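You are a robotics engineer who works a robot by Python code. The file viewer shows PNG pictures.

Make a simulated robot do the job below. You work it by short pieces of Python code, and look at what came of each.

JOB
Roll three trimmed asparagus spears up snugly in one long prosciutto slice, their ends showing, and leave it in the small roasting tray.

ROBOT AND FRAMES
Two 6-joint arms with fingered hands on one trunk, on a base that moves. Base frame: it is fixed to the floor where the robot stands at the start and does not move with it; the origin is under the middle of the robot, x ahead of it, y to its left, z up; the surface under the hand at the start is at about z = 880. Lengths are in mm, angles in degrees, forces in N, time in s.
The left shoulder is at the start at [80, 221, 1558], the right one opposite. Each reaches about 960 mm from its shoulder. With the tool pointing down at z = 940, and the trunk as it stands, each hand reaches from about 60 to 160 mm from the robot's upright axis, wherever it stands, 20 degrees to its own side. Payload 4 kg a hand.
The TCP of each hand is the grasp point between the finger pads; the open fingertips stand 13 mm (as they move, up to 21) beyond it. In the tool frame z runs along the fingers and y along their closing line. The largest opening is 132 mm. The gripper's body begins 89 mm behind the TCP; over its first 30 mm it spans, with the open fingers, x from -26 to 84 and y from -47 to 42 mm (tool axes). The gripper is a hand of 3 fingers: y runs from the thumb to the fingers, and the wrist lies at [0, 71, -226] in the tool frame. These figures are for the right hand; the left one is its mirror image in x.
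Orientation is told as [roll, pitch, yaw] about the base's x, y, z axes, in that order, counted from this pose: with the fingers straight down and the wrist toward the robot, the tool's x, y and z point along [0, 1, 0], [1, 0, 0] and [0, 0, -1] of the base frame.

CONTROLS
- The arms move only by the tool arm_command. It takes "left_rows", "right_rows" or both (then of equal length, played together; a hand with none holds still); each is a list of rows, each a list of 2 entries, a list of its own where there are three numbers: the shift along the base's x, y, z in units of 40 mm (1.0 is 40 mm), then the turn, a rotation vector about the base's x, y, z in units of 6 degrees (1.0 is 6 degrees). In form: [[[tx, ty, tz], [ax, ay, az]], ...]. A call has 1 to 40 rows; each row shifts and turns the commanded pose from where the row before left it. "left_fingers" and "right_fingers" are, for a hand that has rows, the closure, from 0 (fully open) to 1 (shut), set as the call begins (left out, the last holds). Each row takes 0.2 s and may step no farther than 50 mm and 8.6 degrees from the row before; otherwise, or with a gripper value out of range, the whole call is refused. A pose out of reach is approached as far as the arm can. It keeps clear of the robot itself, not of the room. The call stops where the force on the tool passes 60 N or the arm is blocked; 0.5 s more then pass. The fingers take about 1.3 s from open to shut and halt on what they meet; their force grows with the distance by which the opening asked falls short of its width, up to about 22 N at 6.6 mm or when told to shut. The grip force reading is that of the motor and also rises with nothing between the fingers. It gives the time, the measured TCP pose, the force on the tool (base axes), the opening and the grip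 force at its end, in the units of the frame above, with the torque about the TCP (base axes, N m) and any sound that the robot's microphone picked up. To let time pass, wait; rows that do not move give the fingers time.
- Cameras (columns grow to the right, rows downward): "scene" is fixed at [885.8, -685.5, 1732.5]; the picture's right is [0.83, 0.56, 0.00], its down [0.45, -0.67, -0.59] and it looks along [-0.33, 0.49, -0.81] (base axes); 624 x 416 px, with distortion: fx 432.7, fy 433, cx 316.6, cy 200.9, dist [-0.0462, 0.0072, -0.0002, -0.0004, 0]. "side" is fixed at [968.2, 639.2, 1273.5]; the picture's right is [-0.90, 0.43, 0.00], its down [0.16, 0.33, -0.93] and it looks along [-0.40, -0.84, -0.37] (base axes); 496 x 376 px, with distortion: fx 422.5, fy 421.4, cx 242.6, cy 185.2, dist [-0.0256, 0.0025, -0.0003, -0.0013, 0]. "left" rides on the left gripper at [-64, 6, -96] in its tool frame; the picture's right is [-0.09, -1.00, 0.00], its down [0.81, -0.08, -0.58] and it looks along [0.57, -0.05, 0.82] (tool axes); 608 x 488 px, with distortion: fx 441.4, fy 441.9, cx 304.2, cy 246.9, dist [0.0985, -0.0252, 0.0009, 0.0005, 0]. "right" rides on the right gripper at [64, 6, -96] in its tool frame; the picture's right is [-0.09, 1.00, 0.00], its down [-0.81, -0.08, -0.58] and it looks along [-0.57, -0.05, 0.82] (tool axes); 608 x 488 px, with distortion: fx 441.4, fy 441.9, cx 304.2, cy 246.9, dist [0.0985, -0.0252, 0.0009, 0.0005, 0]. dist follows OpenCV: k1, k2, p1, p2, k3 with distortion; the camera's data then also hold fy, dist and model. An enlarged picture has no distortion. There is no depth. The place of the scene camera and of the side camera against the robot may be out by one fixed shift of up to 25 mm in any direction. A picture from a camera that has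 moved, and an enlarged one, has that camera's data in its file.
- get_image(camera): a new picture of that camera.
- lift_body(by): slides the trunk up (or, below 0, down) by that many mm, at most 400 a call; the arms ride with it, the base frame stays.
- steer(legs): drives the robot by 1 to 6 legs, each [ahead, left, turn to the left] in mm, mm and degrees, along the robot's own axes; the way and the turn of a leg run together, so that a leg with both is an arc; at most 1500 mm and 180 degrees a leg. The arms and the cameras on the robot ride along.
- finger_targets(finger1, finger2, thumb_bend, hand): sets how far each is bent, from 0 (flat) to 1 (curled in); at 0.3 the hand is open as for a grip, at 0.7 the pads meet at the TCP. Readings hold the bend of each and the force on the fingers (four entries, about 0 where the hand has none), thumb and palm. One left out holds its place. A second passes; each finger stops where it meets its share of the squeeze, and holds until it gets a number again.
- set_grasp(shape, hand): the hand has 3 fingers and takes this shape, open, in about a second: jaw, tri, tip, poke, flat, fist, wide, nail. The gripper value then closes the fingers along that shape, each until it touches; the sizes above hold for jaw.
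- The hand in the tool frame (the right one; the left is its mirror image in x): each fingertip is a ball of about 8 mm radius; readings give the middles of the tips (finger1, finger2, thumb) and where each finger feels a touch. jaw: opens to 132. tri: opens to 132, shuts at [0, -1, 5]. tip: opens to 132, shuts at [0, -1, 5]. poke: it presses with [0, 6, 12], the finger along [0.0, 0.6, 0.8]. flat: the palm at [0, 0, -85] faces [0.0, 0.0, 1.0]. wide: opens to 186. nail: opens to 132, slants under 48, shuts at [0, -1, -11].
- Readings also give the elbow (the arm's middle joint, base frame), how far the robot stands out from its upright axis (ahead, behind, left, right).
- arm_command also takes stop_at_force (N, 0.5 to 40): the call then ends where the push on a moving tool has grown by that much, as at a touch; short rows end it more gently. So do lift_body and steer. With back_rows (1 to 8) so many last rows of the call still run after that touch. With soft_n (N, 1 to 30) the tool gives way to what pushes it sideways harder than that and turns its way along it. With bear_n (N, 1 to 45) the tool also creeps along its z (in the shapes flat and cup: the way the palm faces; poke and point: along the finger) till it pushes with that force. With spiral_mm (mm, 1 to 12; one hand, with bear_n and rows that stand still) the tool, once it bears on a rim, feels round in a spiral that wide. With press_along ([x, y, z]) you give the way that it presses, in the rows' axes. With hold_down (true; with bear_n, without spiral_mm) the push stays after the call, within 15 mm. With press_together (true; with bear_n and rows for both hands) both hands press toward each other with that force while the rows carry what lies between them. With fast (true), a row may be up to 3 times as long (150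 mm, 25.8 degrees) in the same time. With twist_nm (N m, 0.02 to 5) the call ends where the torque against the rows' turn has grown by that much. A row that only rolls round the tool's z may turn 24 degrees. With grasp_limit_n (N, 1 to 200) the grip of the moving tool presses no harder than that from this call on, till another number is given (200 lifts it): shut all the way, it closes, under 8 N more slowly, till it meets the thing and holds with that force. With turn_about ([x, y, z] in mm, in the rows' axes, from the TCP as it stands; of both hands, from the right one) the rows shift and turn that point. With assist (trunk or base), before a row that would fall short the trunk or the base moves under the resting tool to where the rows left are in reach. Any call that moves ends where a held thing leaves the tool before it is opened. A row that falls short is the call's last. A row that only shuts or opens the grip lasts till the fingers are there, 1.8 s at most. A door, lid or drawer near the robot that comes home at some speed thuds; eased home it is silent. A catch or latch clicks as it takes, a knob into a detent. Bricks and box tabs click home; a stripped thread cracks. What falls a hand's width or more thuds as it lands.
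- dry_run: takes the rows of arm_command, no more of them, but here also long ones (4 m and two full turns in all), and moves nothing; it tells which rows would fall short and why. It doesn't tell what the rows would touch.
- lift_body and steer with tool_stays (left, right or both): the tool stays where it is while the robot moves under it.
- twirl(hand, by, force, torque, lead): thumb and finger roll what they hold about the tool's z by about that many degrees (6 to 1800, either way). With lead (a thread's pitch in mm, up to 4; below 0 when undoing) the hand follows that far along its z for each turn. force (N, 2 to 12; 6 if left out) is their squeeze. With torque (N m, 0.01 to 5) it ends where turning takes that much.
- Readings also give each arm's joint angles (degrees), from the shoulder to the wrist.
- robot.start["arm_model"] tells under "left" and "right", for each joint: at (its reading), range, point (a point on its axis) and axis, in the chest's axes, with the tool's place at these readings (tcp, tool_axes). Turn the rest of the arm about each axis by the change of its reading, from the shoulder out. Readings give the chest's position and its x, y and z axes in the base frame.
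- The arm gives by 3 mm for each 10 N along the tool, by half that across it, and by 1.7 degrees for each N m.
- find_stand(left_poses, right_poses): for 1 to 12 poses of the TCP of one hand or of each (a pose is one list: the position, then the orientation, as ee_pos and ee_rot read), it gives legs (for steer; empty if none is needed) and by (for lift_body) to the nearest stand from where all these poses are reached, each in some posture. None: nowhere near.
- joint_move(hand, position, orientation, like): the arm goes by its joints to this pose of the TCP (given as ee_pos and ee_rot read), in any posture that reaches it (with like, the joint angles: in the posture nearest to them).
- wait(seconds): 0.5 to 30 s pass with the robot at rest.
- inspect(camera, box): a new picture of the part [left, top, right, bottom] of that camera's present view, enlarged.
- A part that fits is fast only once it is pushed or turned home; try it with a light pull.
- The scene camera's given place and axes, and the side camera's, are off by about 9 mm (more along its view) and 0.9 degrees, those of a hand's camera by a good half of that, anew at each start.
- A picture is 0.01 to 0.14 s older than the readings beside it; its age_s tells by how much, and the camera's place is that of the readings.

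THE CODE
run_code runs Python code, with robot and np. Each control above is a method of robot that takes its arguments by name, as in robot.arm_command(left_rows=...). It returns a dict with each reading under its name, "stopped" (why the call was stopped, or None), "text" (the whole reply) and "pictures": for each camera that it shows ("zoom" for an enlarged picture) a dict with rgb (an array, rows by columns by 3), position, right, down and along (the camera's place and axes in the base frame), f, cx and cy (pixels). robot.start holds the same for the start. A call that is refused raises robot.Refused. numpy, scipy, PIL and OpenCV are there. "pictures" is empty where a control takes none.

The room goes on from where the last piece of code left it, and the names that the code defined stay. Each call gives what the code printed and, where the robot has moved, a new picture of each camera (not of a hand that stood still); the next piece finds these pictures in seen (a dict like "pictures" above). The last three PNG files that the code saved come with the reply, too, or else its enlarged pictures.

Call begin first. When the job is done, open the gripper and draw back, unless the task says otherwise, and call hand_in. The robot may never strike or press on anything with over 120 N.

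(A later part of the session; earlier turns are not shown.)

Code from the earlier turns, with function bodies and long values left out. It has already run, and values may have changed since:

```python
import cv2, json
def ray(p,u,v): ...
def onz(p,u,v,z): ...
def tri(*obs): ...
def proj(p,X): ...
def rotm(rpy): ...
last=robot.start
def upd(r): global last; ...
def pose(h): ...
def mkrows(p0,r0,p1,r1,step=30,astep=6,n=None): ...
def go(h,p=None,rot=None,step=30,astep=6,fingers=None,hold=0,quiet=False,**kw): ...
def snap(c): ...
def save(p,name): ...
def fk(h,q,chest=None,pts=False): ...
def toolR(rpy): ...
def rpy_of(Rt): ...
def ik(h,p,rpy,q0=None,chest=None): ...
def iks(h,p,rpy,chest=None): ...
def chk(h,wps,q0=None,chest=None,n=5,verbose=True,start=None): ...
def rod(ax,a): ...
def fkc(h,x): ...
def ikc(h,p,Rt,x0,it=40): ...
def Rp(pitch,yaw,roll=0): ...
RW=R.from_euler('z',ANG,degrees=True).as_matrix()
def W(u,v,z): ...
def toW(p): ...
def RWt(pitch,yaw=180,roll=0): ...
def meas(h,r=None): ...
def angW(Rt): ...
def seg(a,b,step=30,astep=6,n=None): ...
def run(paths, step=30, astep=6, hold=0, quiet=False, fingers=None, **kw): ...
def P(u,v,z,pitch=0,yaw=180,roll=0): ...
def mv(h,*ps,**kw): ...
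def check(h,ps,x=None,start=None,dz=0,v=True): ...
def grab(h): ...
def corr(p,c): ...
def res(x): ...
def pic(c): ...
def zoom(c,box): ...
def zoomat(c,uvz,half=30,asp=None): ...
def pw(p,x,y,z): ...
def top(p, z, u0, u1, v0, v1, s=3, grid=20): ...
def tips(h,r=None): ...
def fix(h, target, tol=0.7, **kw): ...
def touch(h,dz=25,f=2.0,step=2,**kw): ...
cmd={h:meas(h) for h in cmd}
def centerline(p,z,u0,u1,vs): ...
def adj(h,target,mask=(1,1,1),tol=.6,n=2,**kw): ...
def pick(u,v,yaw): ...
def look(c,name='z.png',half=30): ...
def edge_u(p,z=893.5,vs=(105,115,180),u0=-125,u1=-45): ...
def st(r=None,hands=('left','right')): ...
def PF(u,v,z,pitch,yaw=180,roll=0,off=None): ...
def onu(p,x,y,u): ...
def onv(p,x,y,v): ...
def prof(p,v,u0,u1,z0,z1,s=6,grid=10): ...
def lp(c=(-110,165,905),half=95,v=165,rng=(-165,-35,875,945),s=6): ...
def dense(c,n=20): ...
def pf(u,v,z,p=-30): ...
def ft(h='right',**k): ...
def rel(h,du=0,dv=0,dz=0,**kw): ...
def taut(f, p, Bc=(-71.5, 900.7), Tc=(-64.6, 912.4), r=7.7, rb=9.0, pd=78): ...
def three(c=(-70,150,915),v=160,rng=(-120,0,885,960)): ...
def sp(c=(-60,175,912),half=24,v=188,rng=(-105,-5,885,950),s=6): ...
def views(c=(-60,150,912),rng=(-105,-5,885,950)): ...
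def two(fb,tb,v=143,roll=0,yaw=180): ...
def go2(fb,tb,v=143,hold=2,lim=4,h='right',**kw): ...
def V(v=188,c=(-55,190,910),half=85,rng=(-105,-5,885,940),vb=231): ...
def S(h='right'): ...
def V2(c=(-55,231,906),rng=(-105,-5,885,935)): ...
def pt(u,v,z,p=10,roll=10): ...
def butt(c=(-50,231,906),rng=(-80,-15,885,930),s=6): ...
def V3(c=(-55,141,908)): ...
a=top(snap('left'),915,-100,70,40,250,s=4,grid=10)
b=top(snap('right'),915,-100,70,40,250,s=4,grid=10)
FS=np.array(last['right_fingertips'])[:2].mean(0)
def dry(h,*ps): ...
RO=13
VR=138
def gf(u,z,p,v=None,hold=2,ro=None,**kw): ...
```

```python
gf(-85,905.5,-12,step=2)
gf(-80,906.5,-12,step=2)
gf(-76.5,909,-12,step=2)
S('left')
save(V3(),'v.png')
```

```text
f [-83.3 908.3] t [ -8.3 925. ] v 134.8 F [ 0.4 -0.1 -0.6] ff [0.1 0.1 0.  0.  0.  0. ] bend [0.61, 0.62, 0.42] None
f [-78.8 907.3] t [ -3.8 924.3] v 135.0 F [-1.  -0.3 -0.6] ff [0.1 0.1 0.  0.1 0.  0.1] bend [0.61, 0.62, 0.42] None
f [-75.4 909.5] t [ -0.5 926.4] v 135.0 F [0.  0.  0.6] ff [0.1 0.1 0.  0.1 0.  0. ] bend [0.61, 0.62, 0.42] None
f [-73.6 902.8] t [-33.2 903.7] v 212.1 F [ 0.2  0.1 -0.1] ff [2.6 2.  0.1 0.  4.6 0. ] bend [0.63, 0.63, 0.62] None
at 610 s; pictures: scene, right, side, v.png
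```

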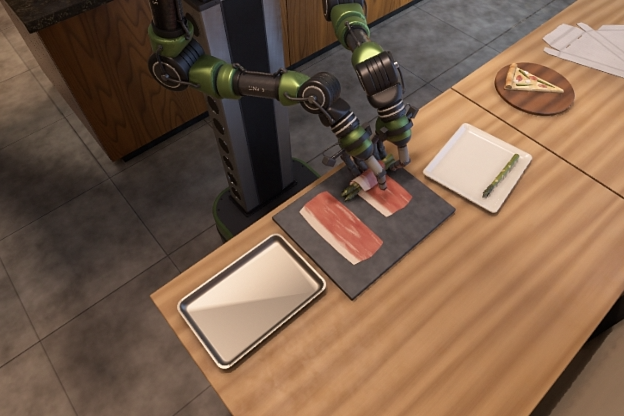

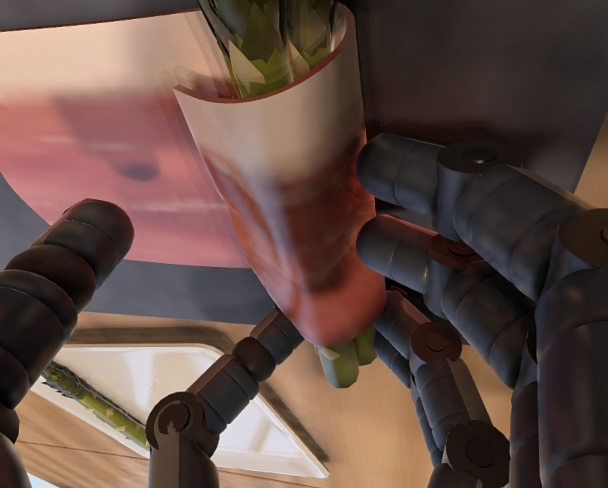

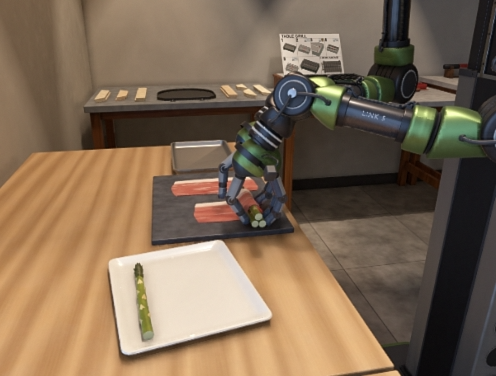

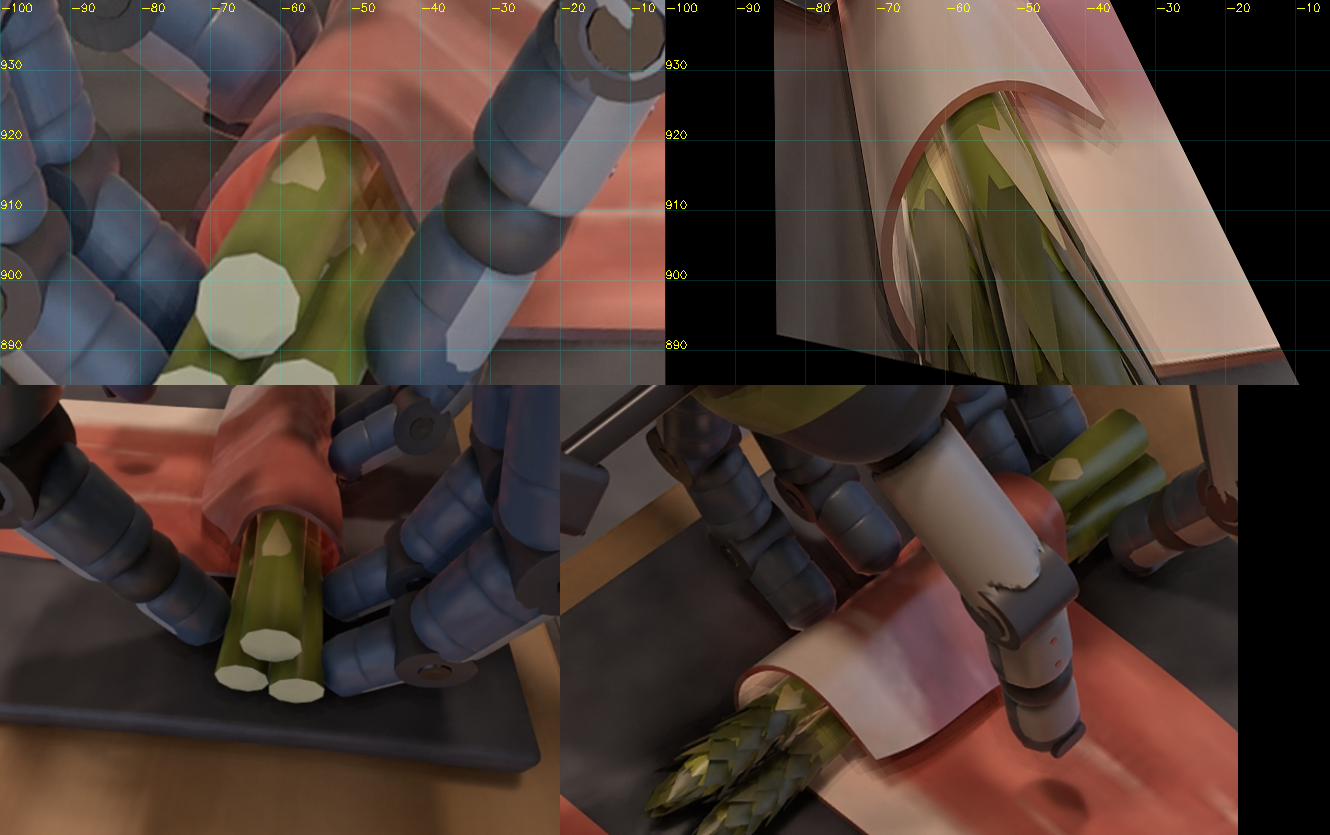

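```python
l=snap('left');r_=snap('right')
a=prof(l,150,-80,10,885,935,s=8);b=prof(r_,125,-80,10,885,935,s=8)
c=zoomat('scene',(-35,141,905),24)['rgb'];d=zoomat('left',(-35,160,905),110)['rgb'][::-1,::-1]
f=lambda b:cv2.resize(np.ascontiguousarray(b),(720,500))
save(np.vstack([np.hstack([a,b]),np.hstack([f(c),f(d)])]),'v.png')
```

```text
at 610 s; pictures: v.png
```

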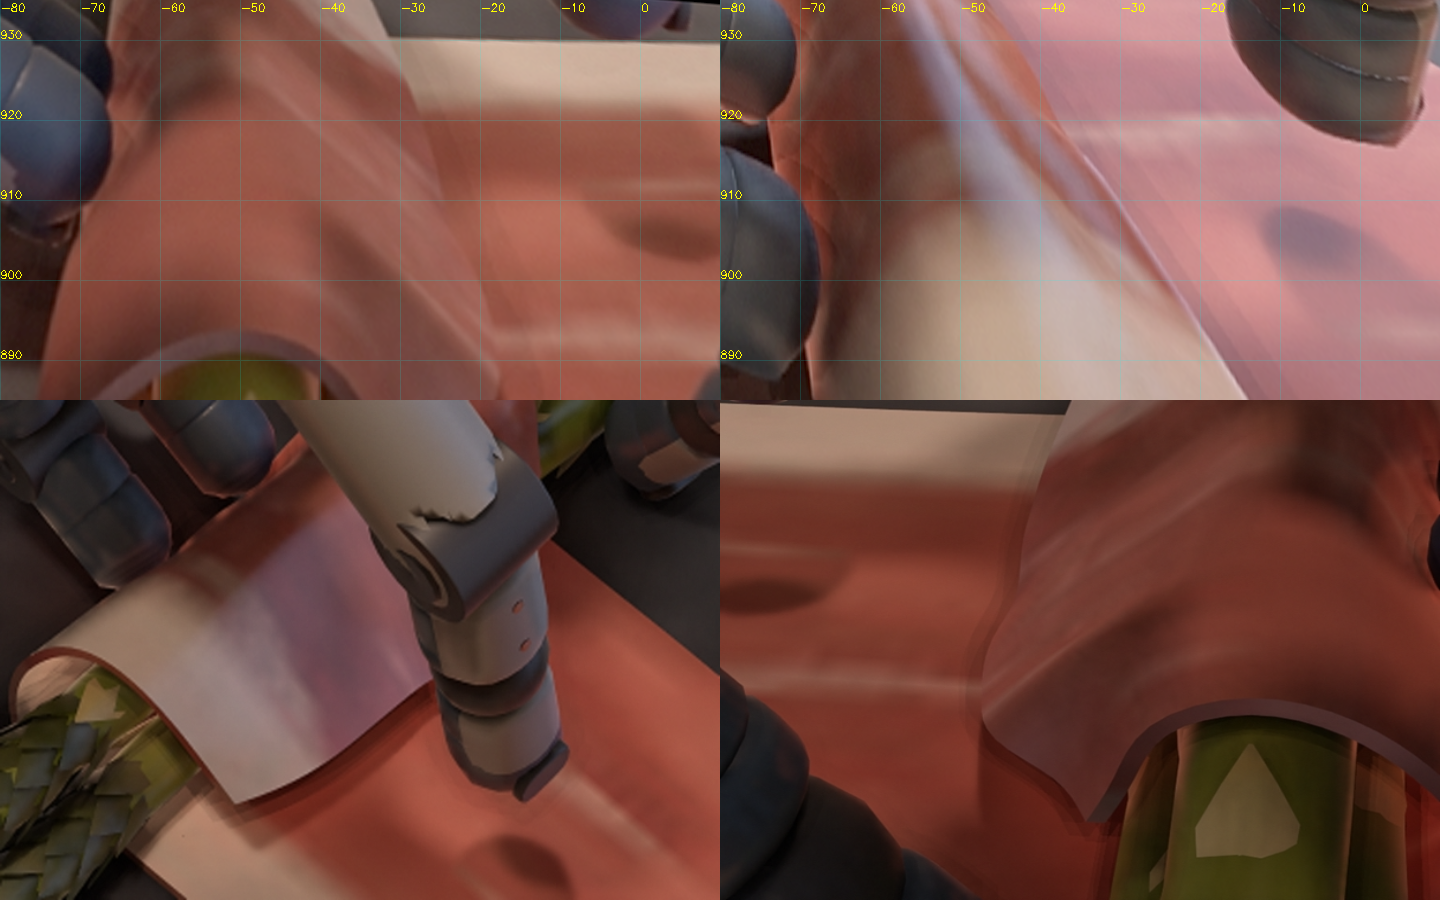

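```python
mv('left',cmd['left'],fingers=.87,hold=4,grasp_limit_n=10,quiet=True);S('left');print(last['left_width'],last['left_finger_force'])
ft(thumb_bend=.5);upd(robot.wait(seconds=.5));S()
up=lambda h,d,du=0:(cmd[h][0]+RW@np.array([du,0,d]),cmd[h][1])
r=run({'left':[up('left',5.5)],'right':[up('right',5.5,.5)]},step=1.5,hold=1,quiet=True);S('left');S()
r=run({'left':[up('left',5.5)],'right':[up('right',5.5)]},step=1.5,hold=2,quiet=True);S('left');S()
save(V3(),'v.png')
```

```text
f [-73.2 903.1] t [-33.4 904.5] v 211.1 F [1.2 0.7 0.1] ff [5.2 3.9 0.  0.  9.2 0. ] bend [0.63, 0.64, 0.62] None
24.1 9.9
f [-75.5 909.6] t [-12.4 924.5] v 135.2 F [-0.3 -0.4 -0.8] ff [0.  0.  0.  0.  0.  0.1] bend [0.61, 0.62, 0.5] None
f [-74.4 907.8] t [-34.6 909.2] v 212.1 F [-0.1  0.2 -1. ] ff [5.5 3.5 0.1 0.1 9.1 0. ] bend [0.63, 0.63, 0.62] None
f [-75.2 915.8] t [-12.1 930.7] v 132.6 F [-0.9 -0.   0.2] ff [0.  0.  0.  0.1 0.  0.1] bend [0.61, 0.62, 0.5] None
f [-73.3 914.1] t [-33.5 915.5] v 212.9 F [-0.2  0.  -0.4] ff [5.5 3.5 0.  0.  9.  0. ] bend [0.63, 0.63, 0.62] None
f [-74.5 921.6] t [-11.4 936.5] v 135.4 F [-0.6  0.6 -0.2] ff [0.1 0.  0.  0.  0.1 0. ] bend [0.61, 0.62, 0.5] None
at 620 s; pictures: scene, right, left, side, v.png
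```

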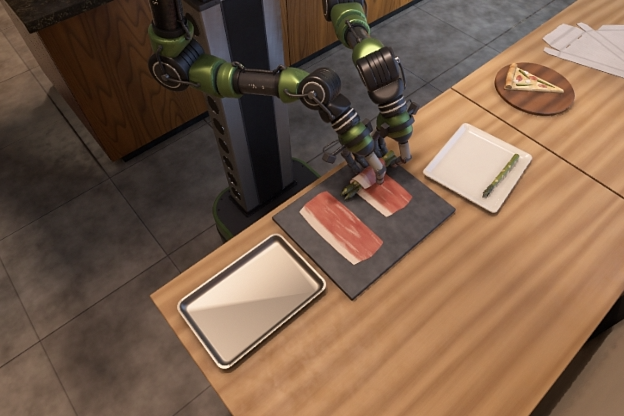

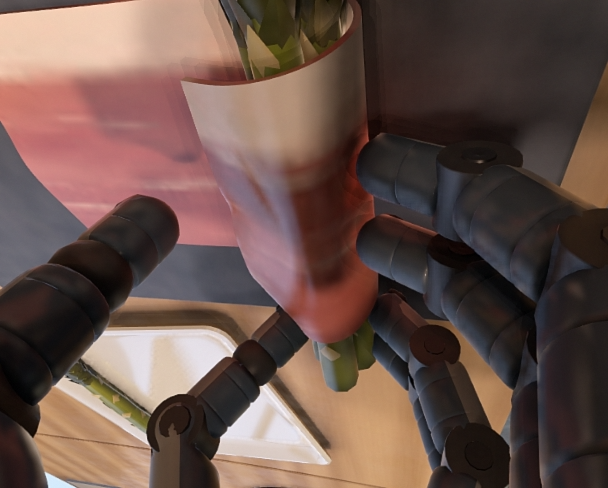

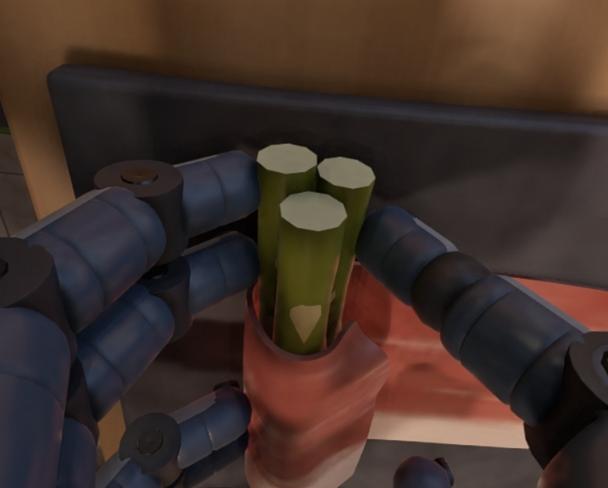

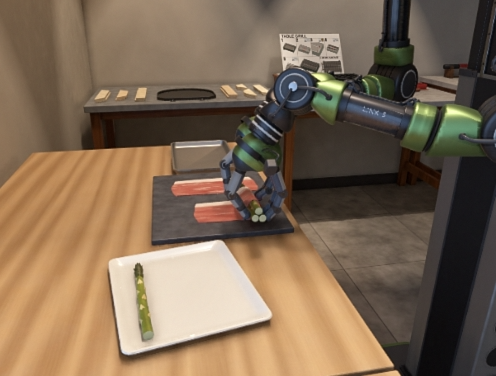

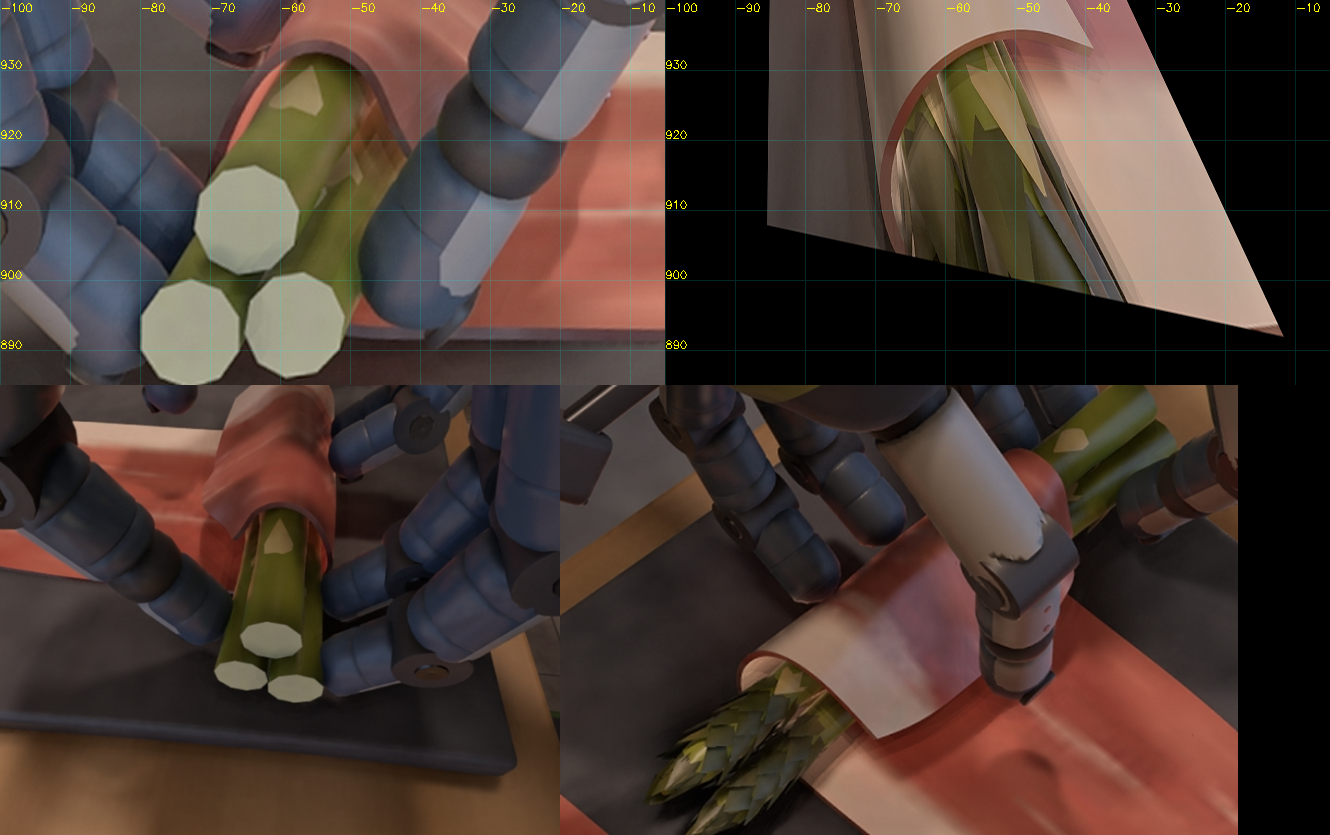

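```python
c=zoomat('scene',(-50,100,910),34)['rgb'];d=zoomat('left',(-45,170,915),130)['rgb'][::-1,::-1]
e=zoomat('right',(-50,105,920),200)['rgb'];g=zoomat('side',(-45,190,915),24)['rgb']
f=lambda b:cv2.resize(np.ascontiguousarray((255*(b/255.)**.7).astype(np.uint8)),(700,500))
save(np.vstack([np.hstack([f(c),f(d)]),np.hstack([f(e),f(g)])]),'v.png')
```

```text
at 623 s; pictures: v.png
```

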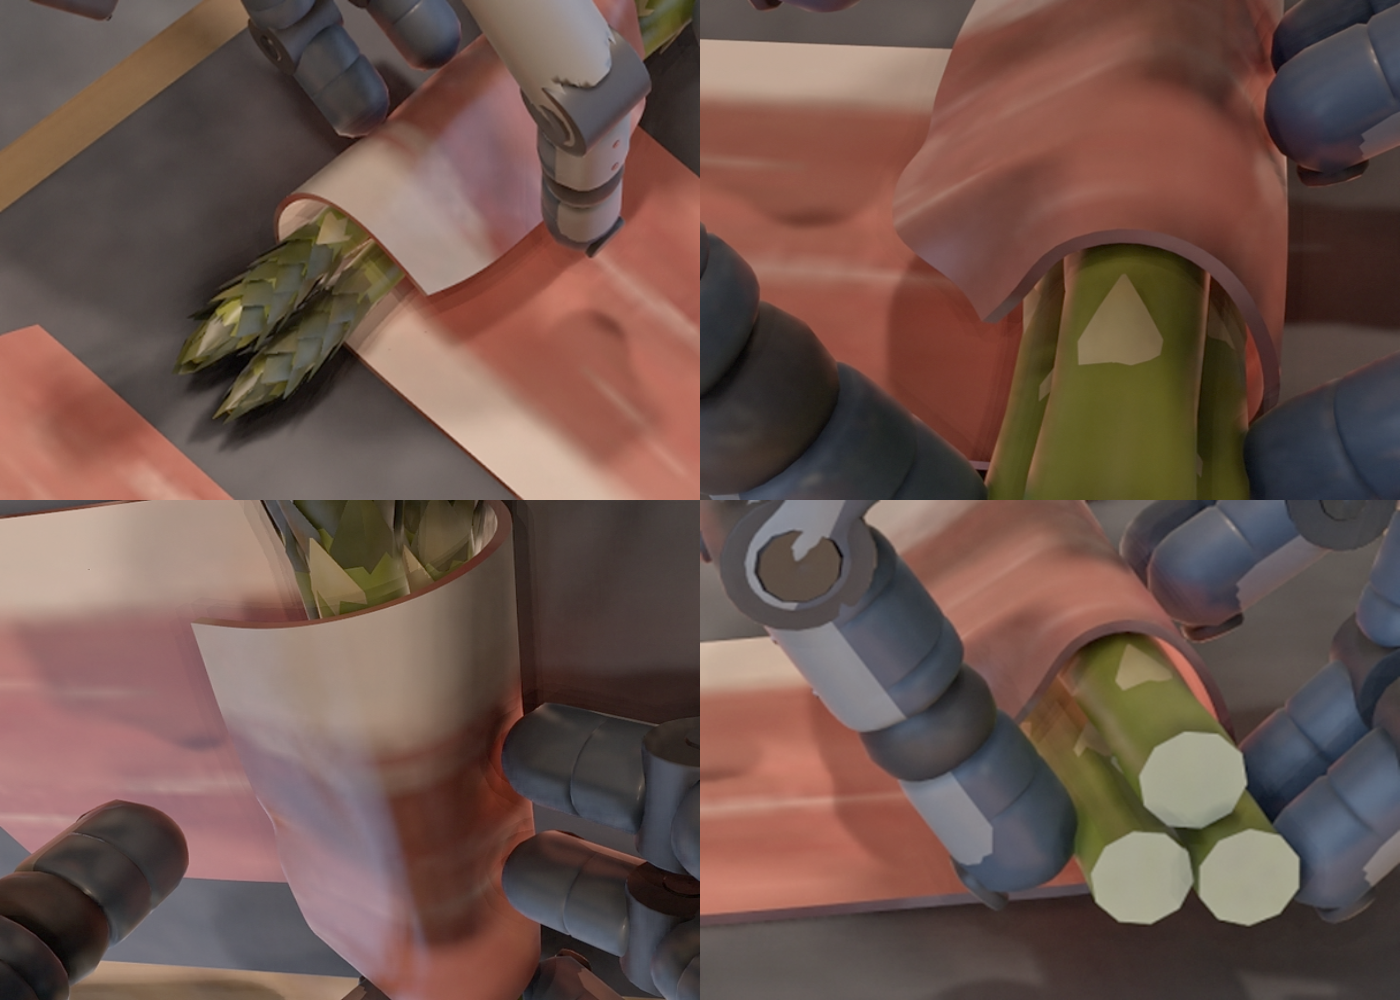

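```python
ft(thumb_bend=.57);upd(robot.wait(seconds=.7));S();print(last['right_fingertips'])
def V4(c=(-45,141,910)):
    a=zoomat('scene',(c[0],c[1]-10,c[2]),34)['rgb'];d=zoomat('left',(c[0],165,c[2]),130)['rgb'][::-1,::-1]
    e=snap('right')['rgb'];g=zoomat('side',(c[0],185,c[2]),26)['rgb']
    f=lambda b:cv2.resize(np.ascontiguousarray((255*(b/255.)**.75).astype(np.uint8)),(660,480))
    return np.vstack([np.hstack([f(a),f(d)]),np.hstack([f(e),f(g)])])
gf(-75,920,0,step=3,astep=3)
gf(-75,919.5,9,step=3,astep=3)
save(V4(),'v.png')
```

```text
f [-74.6 919.3] t [-21.7 931.8] v 136.1 F [0.1 0.1 0.2] ff [0.  0.  0.  0.  0.  0.1] bend [0.61, 0.62, 0.56] None
[[12.7, 22.6, 5.3], [-12.3, 22.0, 5.0], [0.0, -32.1, 3.7]]
f [-73.1 920.2] t [-18.7 921.5] v 138.5 F [ 0.4 -0.6  0.5] ff [0.1 0.  0.  0.  0.1 0. ] bend [0.61, 0.62, 0.56] None
f [-72.6 921. ] t [-18.7 914.1] v 140.6 F [ 0.1 -0.6 -0.8] ff [0. 0. 0. 0. 0. 0.] bend [0.61, 0.62, 0.56] None
at 630 s; pictures: scene, right, side, v.png
```

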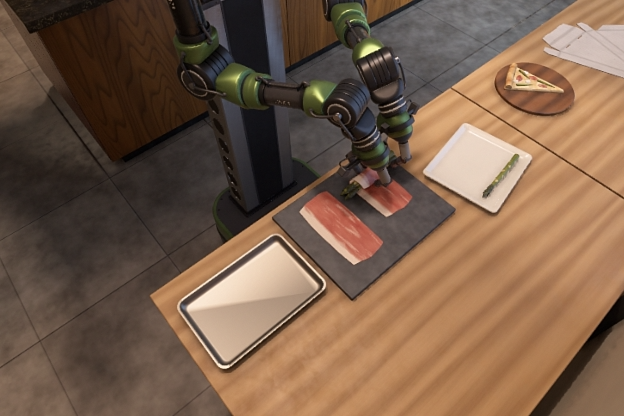

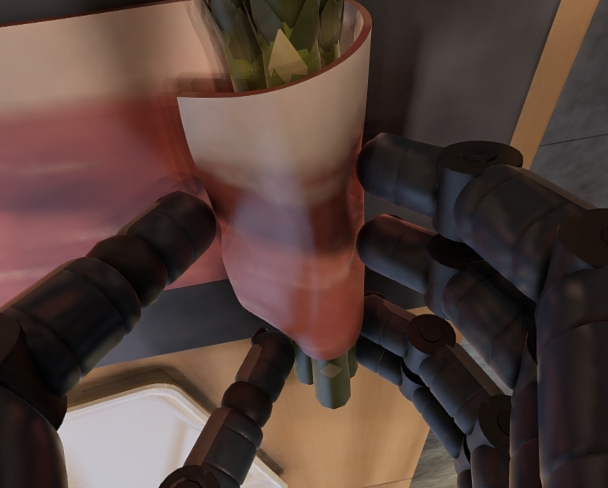

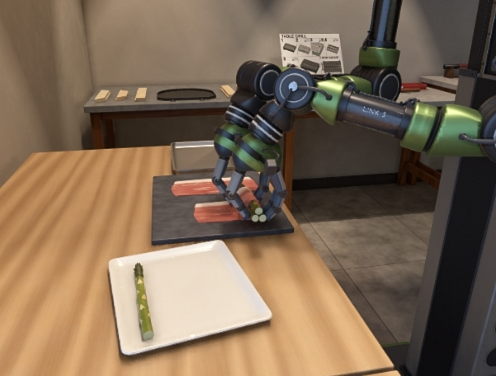

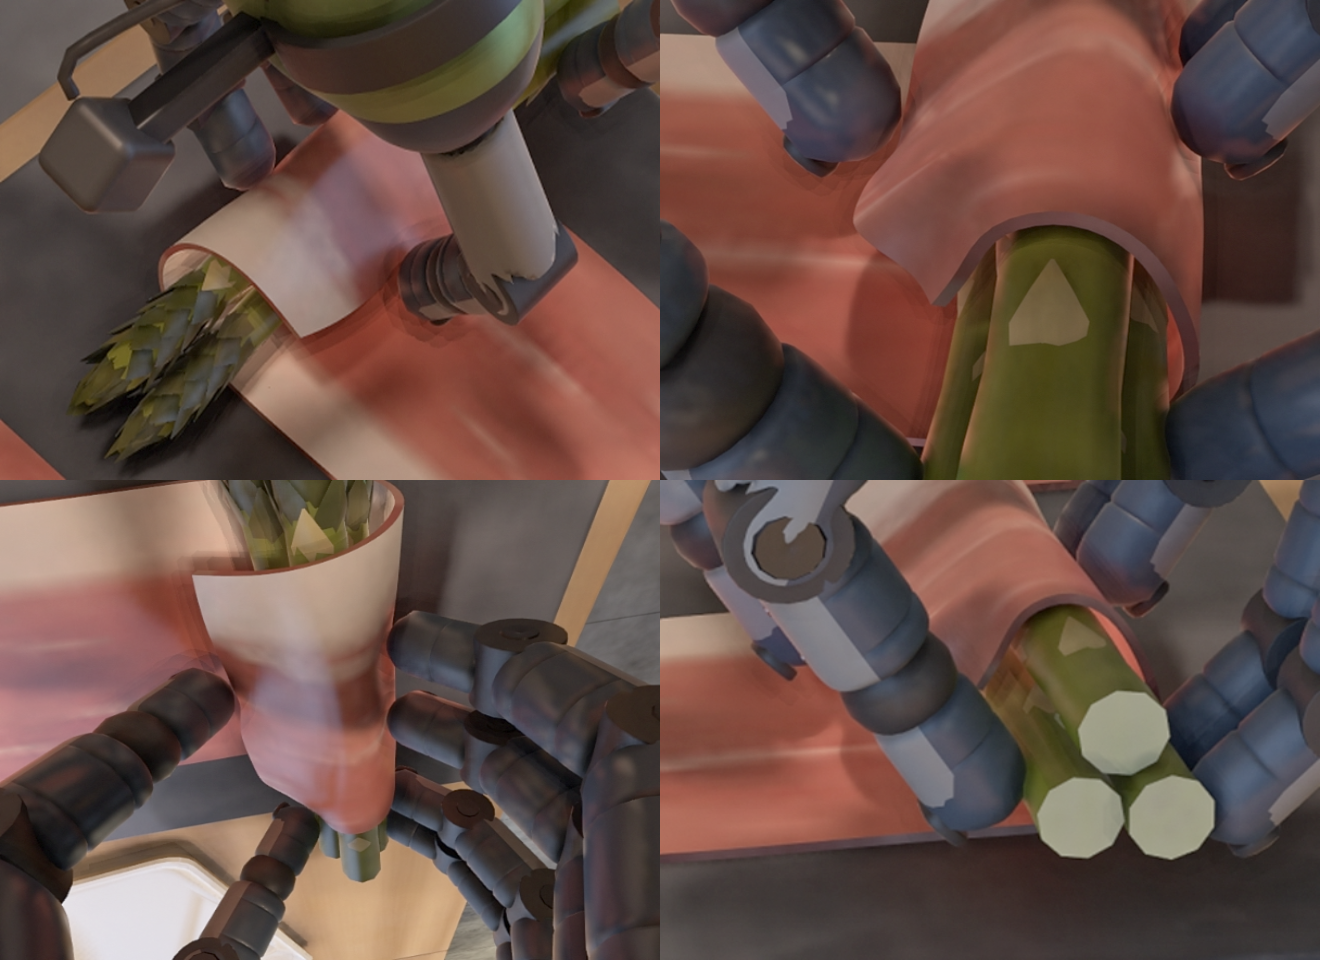

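```python
ft(thumb_bend=.605);upd(robot.wait(seconds=.7));S()
gf(-76,919,14,step=2,astep=2)
gf(-76.5,918,17,step=2,astep=2)
S('left')
save(V4(),'v.png')
```

```text
f [-72.7 921. ] t [-25.1 915.5] v 140.5 F [-0.4 -0.3  0.3] ff [0.  0.  0.1 0.  0.1 0. ] bend [0.61, 0.62, 0.6] None
f [-75.8 919.3] t [-29.  909.6] v 141.2 F [-0.2  0.  -0.6] ff [0.  0.  0.  0.  0.1 0.1] bend [0.61, 0.62, 0.6] None
f [-75.6 919.1] t [-29.4 907. ] v 141.8 F [ 0.2 -0.3  0.3] ff [0.  0.  0.1 0.  0.  0. ] bend [0.61, 0.62, 0.6] None
f [-73.3 914. ] t [-34.6 915.3] v 213.2 F [-0.9  0.2 -1. ] ff [5.5 4.3 0.  0.  9.2 0. ] bend [0.63, 0.63, 0.62] None
at 636 s; pictures: scene, right, side, v.png
```

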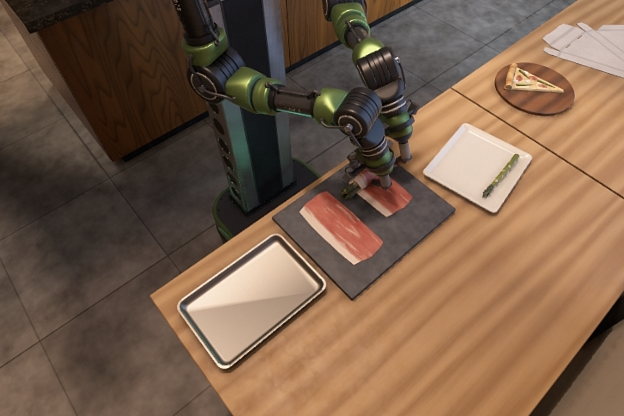

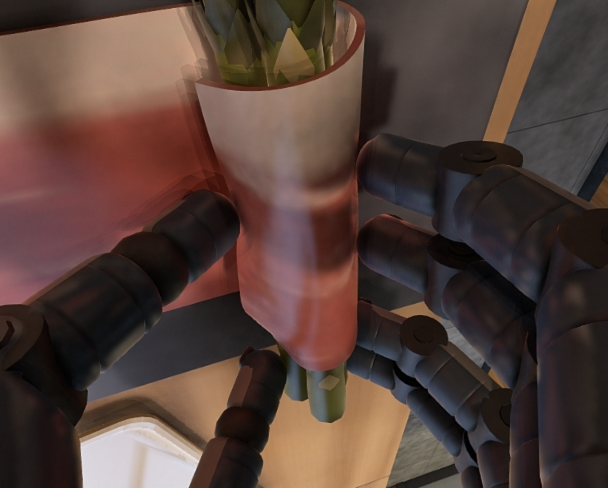

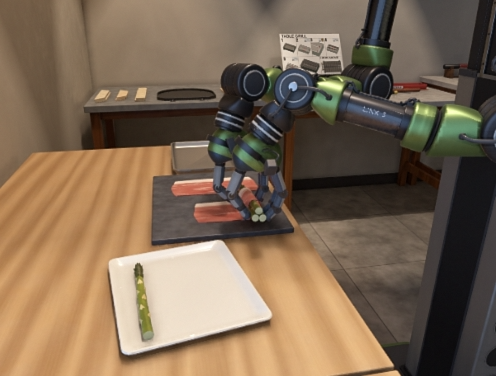

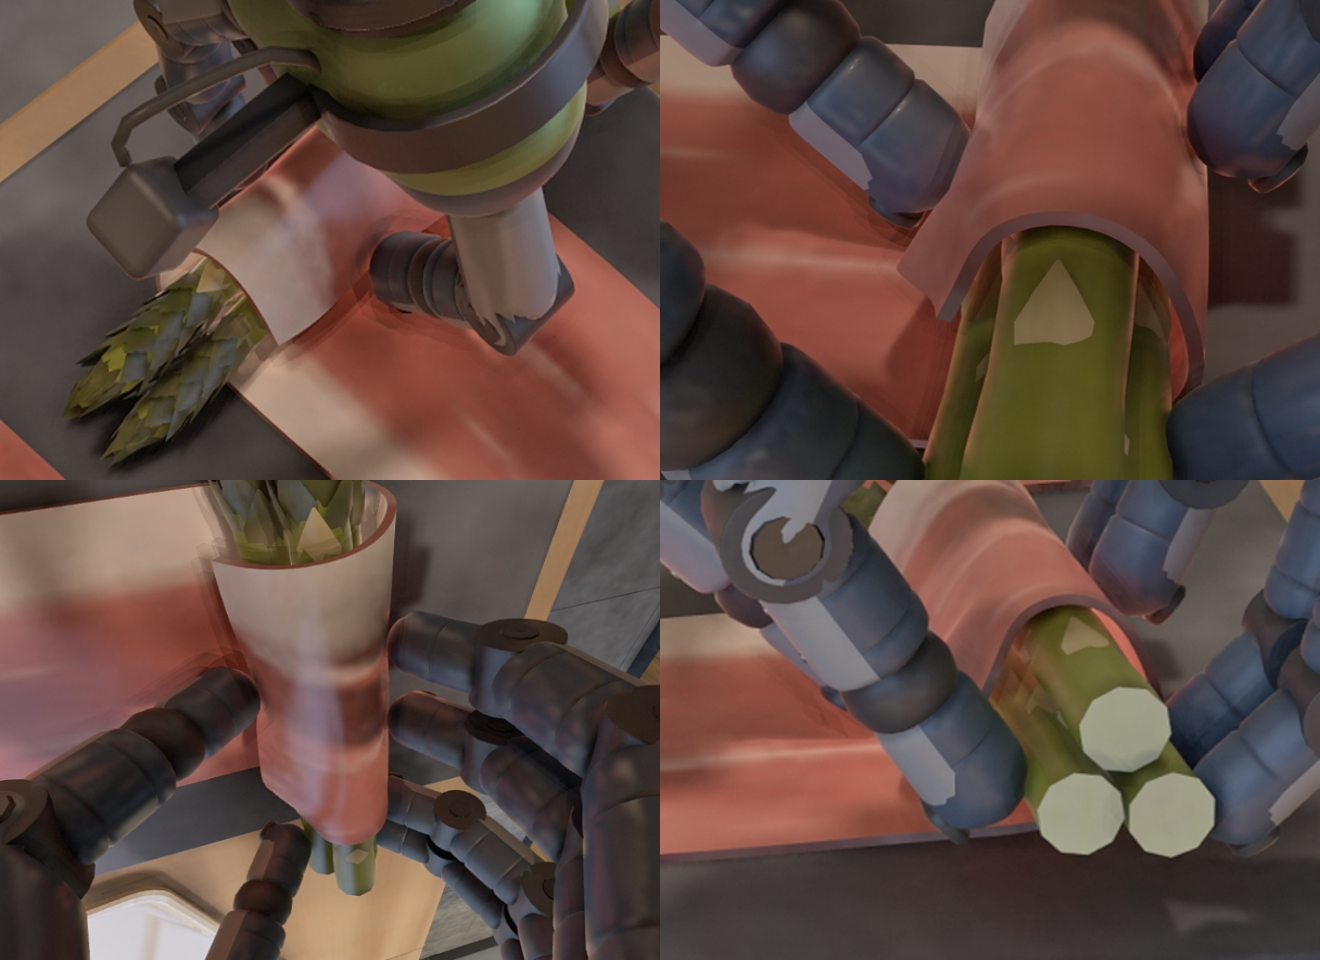

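```python
gf(-77,916,17,step=1.5,astep=2,stop_at_force=3)
ft(thumb_bend=.625);upd(robot.wait(seconds=.7));S();S('left')
save(V4(),'v.png')
l=zoomat('left',(-45,165,908),130)
save(np.hstack([prof(l,141,-85,-15,885,935,s=9,grid=5),prof(l,188,-85,-15,885,935,s=9,grid=5)]),'p.png')
```

```text
f [-74.7 917.8] t [-28.4 905.7] v 140.5 F [ 0.  -0.4  0.5] ff [0.  0.1 0.  0.  0.1 0. ] bend [0.61, 0.62, 0.6] None
f [-74.7 917.8] t [-30.6 904.6] v 141.0 F [ 1.8  0.2 -0.1] ff [0. 0. 0. 0. 0. 0.] bend [0.61, 0.62, 0.62] None
f [-73.4 914. ] t [-33. 914.] v 213.6 F [-0.5 -0.7 -1.9] ff [4.7 4.7 0.  0.1 8.4 0.1] bend [0.63, 0.63, 0.62] None
at 643 s; pictures: scene, side, v.png, p.png
```

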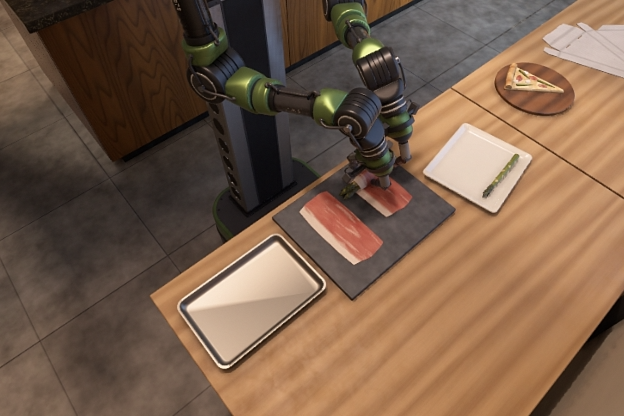

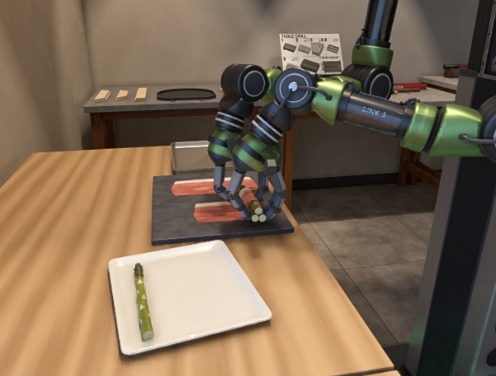

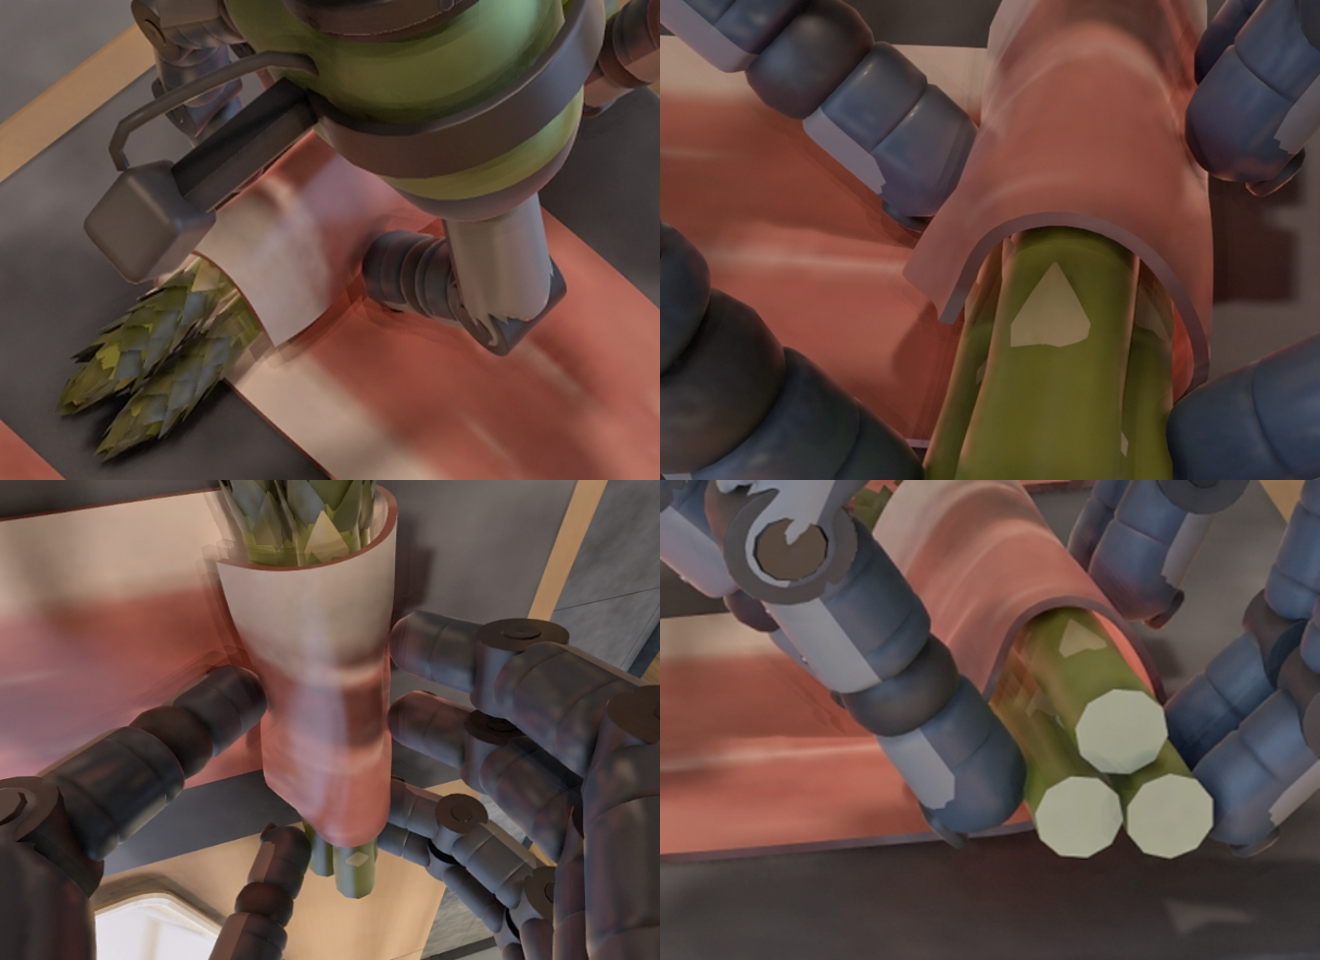

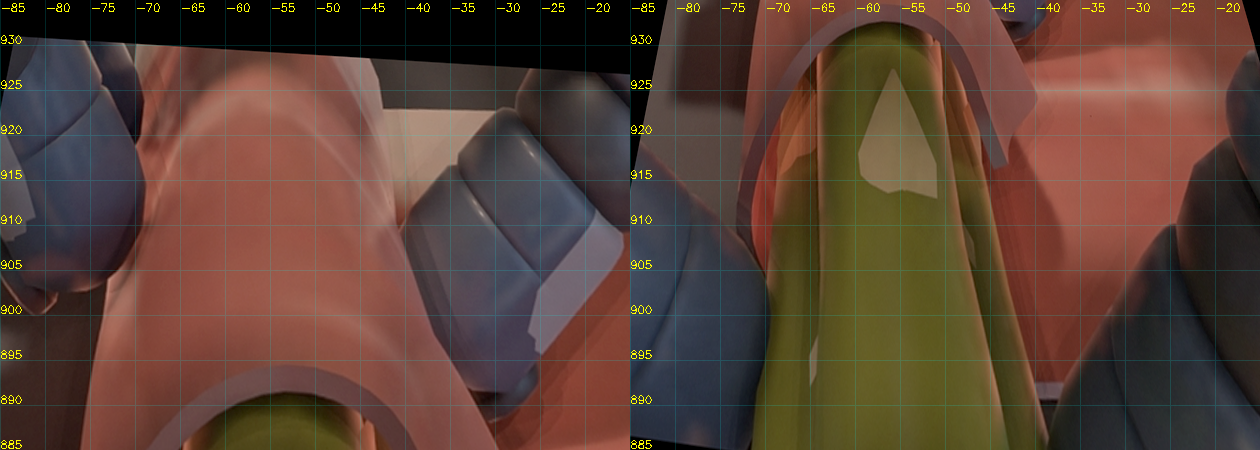

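```python
upd(robot.wait(seconds=2))
ft(thumb_bend=.53);upd(robot.wait(seconds=.5));S();S('left')
save(V4(),'v.png')
l=zoomat('left',(-45,165,908),130)
save(np.hstack([prof(l,141,-85,-15,885,935,s=9,grid=5),prof(l,188,-85,-15,885,935,s=9,grid=5)]),'p.png')
```

```text
f [-76.9 918.8] t [-23.6 903.7] v 142.7 F [-1.8  0.6  3.6] ff [0.  0.  0.1 0.  0.  0. ] bend [0.61, 0.62, 0.55] None
f [-73.5 914.1] t [-34.4 915.6] v 213.2 F [ 0.   0.  -1.2] ff [4.9 4.3 0.  0.  9.2 0. ] bend [0.63, 0.63, 0.62] None
at 650 s; pictures: scene, right, side, v.png, p.png
```

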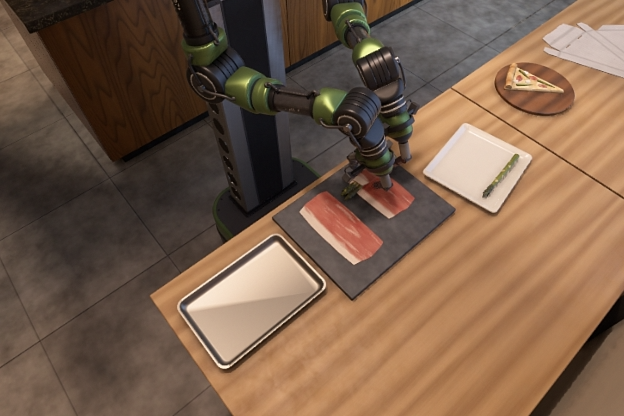

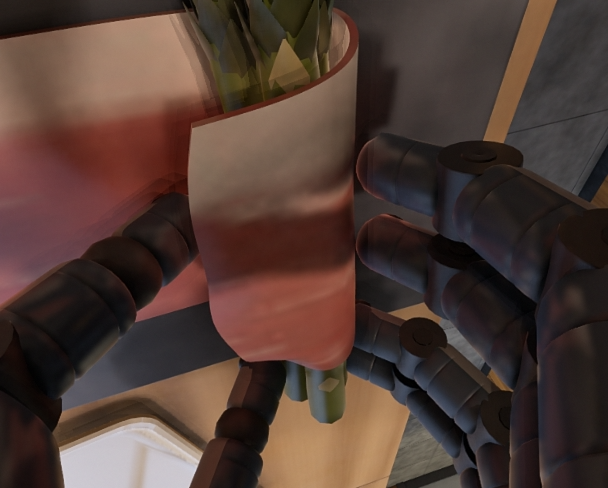

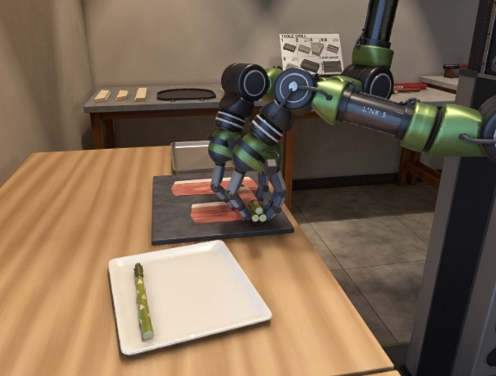

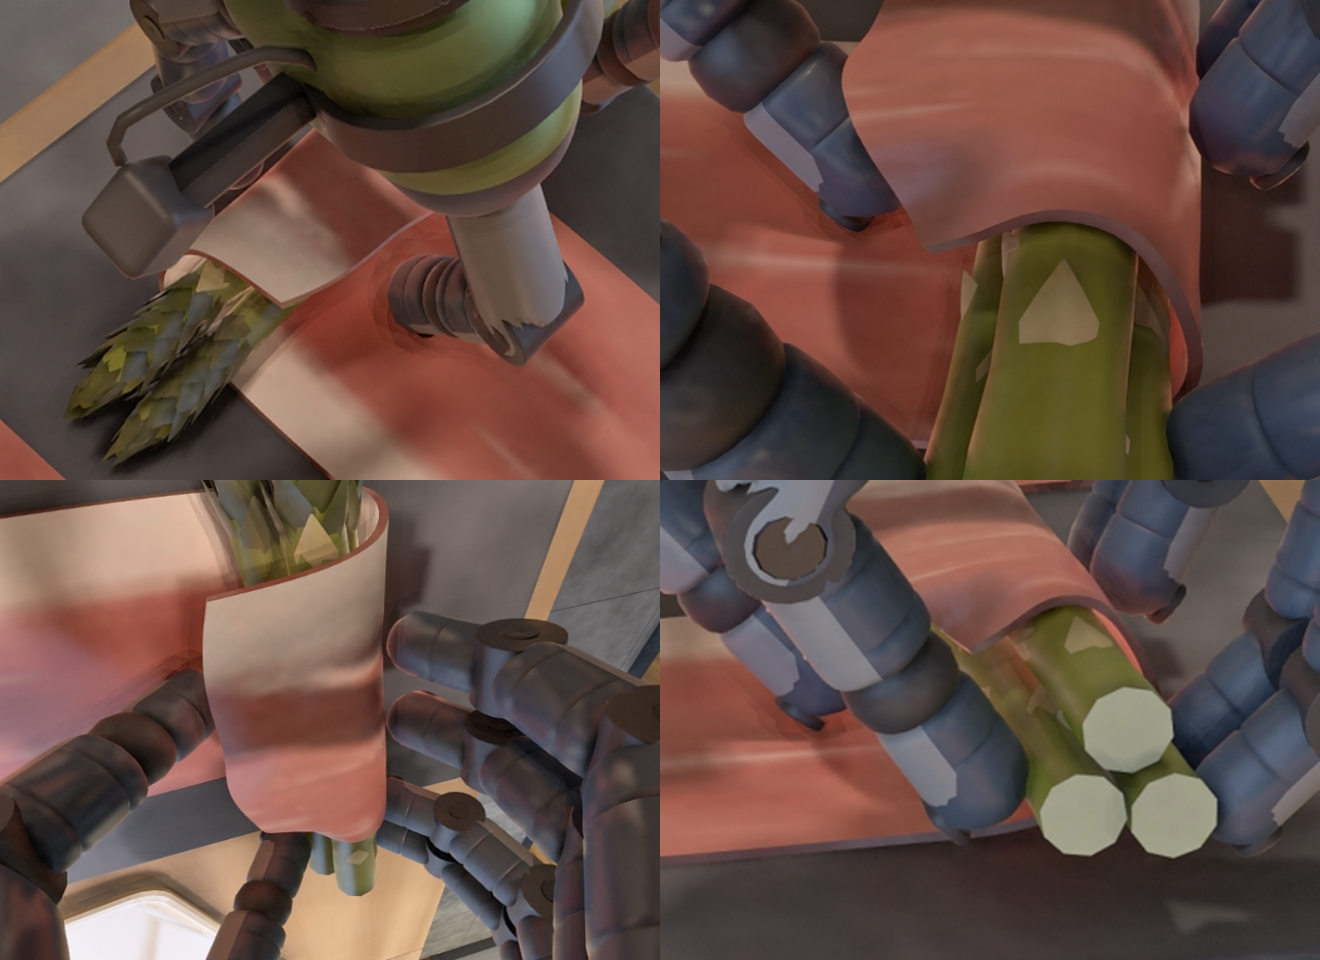

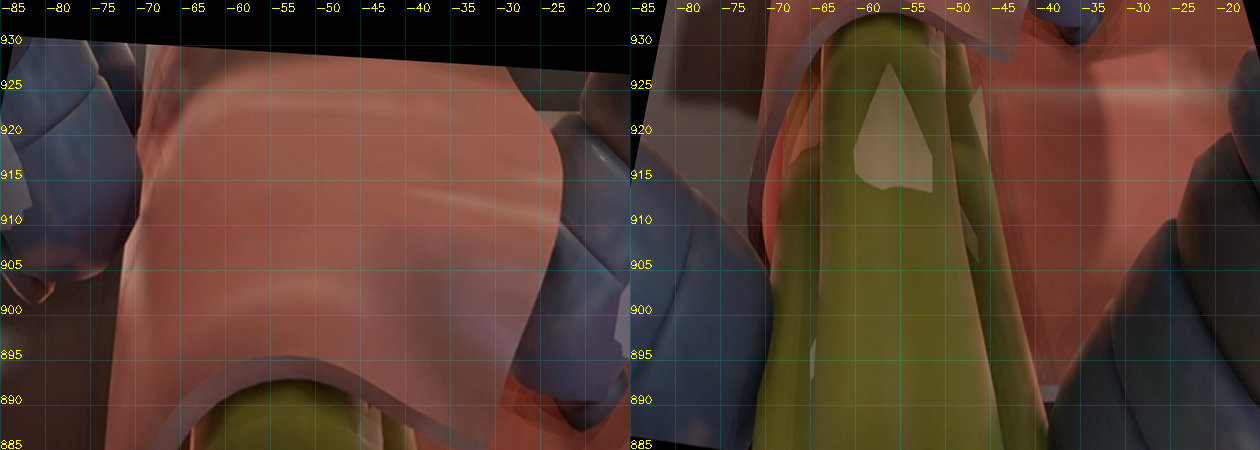

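```python
gf(-77,922,15,step=2,astep=2)
ft(thumb_bend=.42);upd(robot.wait(seconds=.5));S()
gf(-82,920,0,step=4,astep=4)
rel('left',dz=-9,step=2,hold=2,quiet=True);S('left')
gf(-86,908,-5,step=4,astep=4)
save(V4(),'v.png')
```

```text
f [-75.2 924.2] t [-17.4 910.1] v 143.4 F [-0.1 -0.2  0. ] ff [0. 0. 0. 0. 0. 0.] bend [0.61, 0.62, 0.53] None
f [-75.6 924.4] t [ -0.8 906.6] v 143.2 F [0.6 1.3 0.8] ff [0.1 0.1 0.1 0.  0.1 0. ] bend [0.61, 0.62, 0.42] None
f [-80.4 921.8] t [ -3.3 923.1] v 137.9 F [-0.   0.4 -1.1] ff [0.  0.  0.  0.  0.  0.1] bend [0.61, 0.62, 0.42] None
f [-74.9 906.6] t [-35.7 908.1] v 212.9 F [ 0.8 -0.3 -0.3] ff [4.4 5.  0.1 0.  9.3 0. ] bend [0.63, 0.63, 0.62] None
f [-85.7 908.9] t [ -9.2 917.3] v 136.5 F [-0.4  1.1  0.2] ff [0.1 0.  0.  0.1 0.  0. ] bend [0.61, 0.62, 0.42] None
at 660 s; pictures: scene, right, left, side, v.png
```

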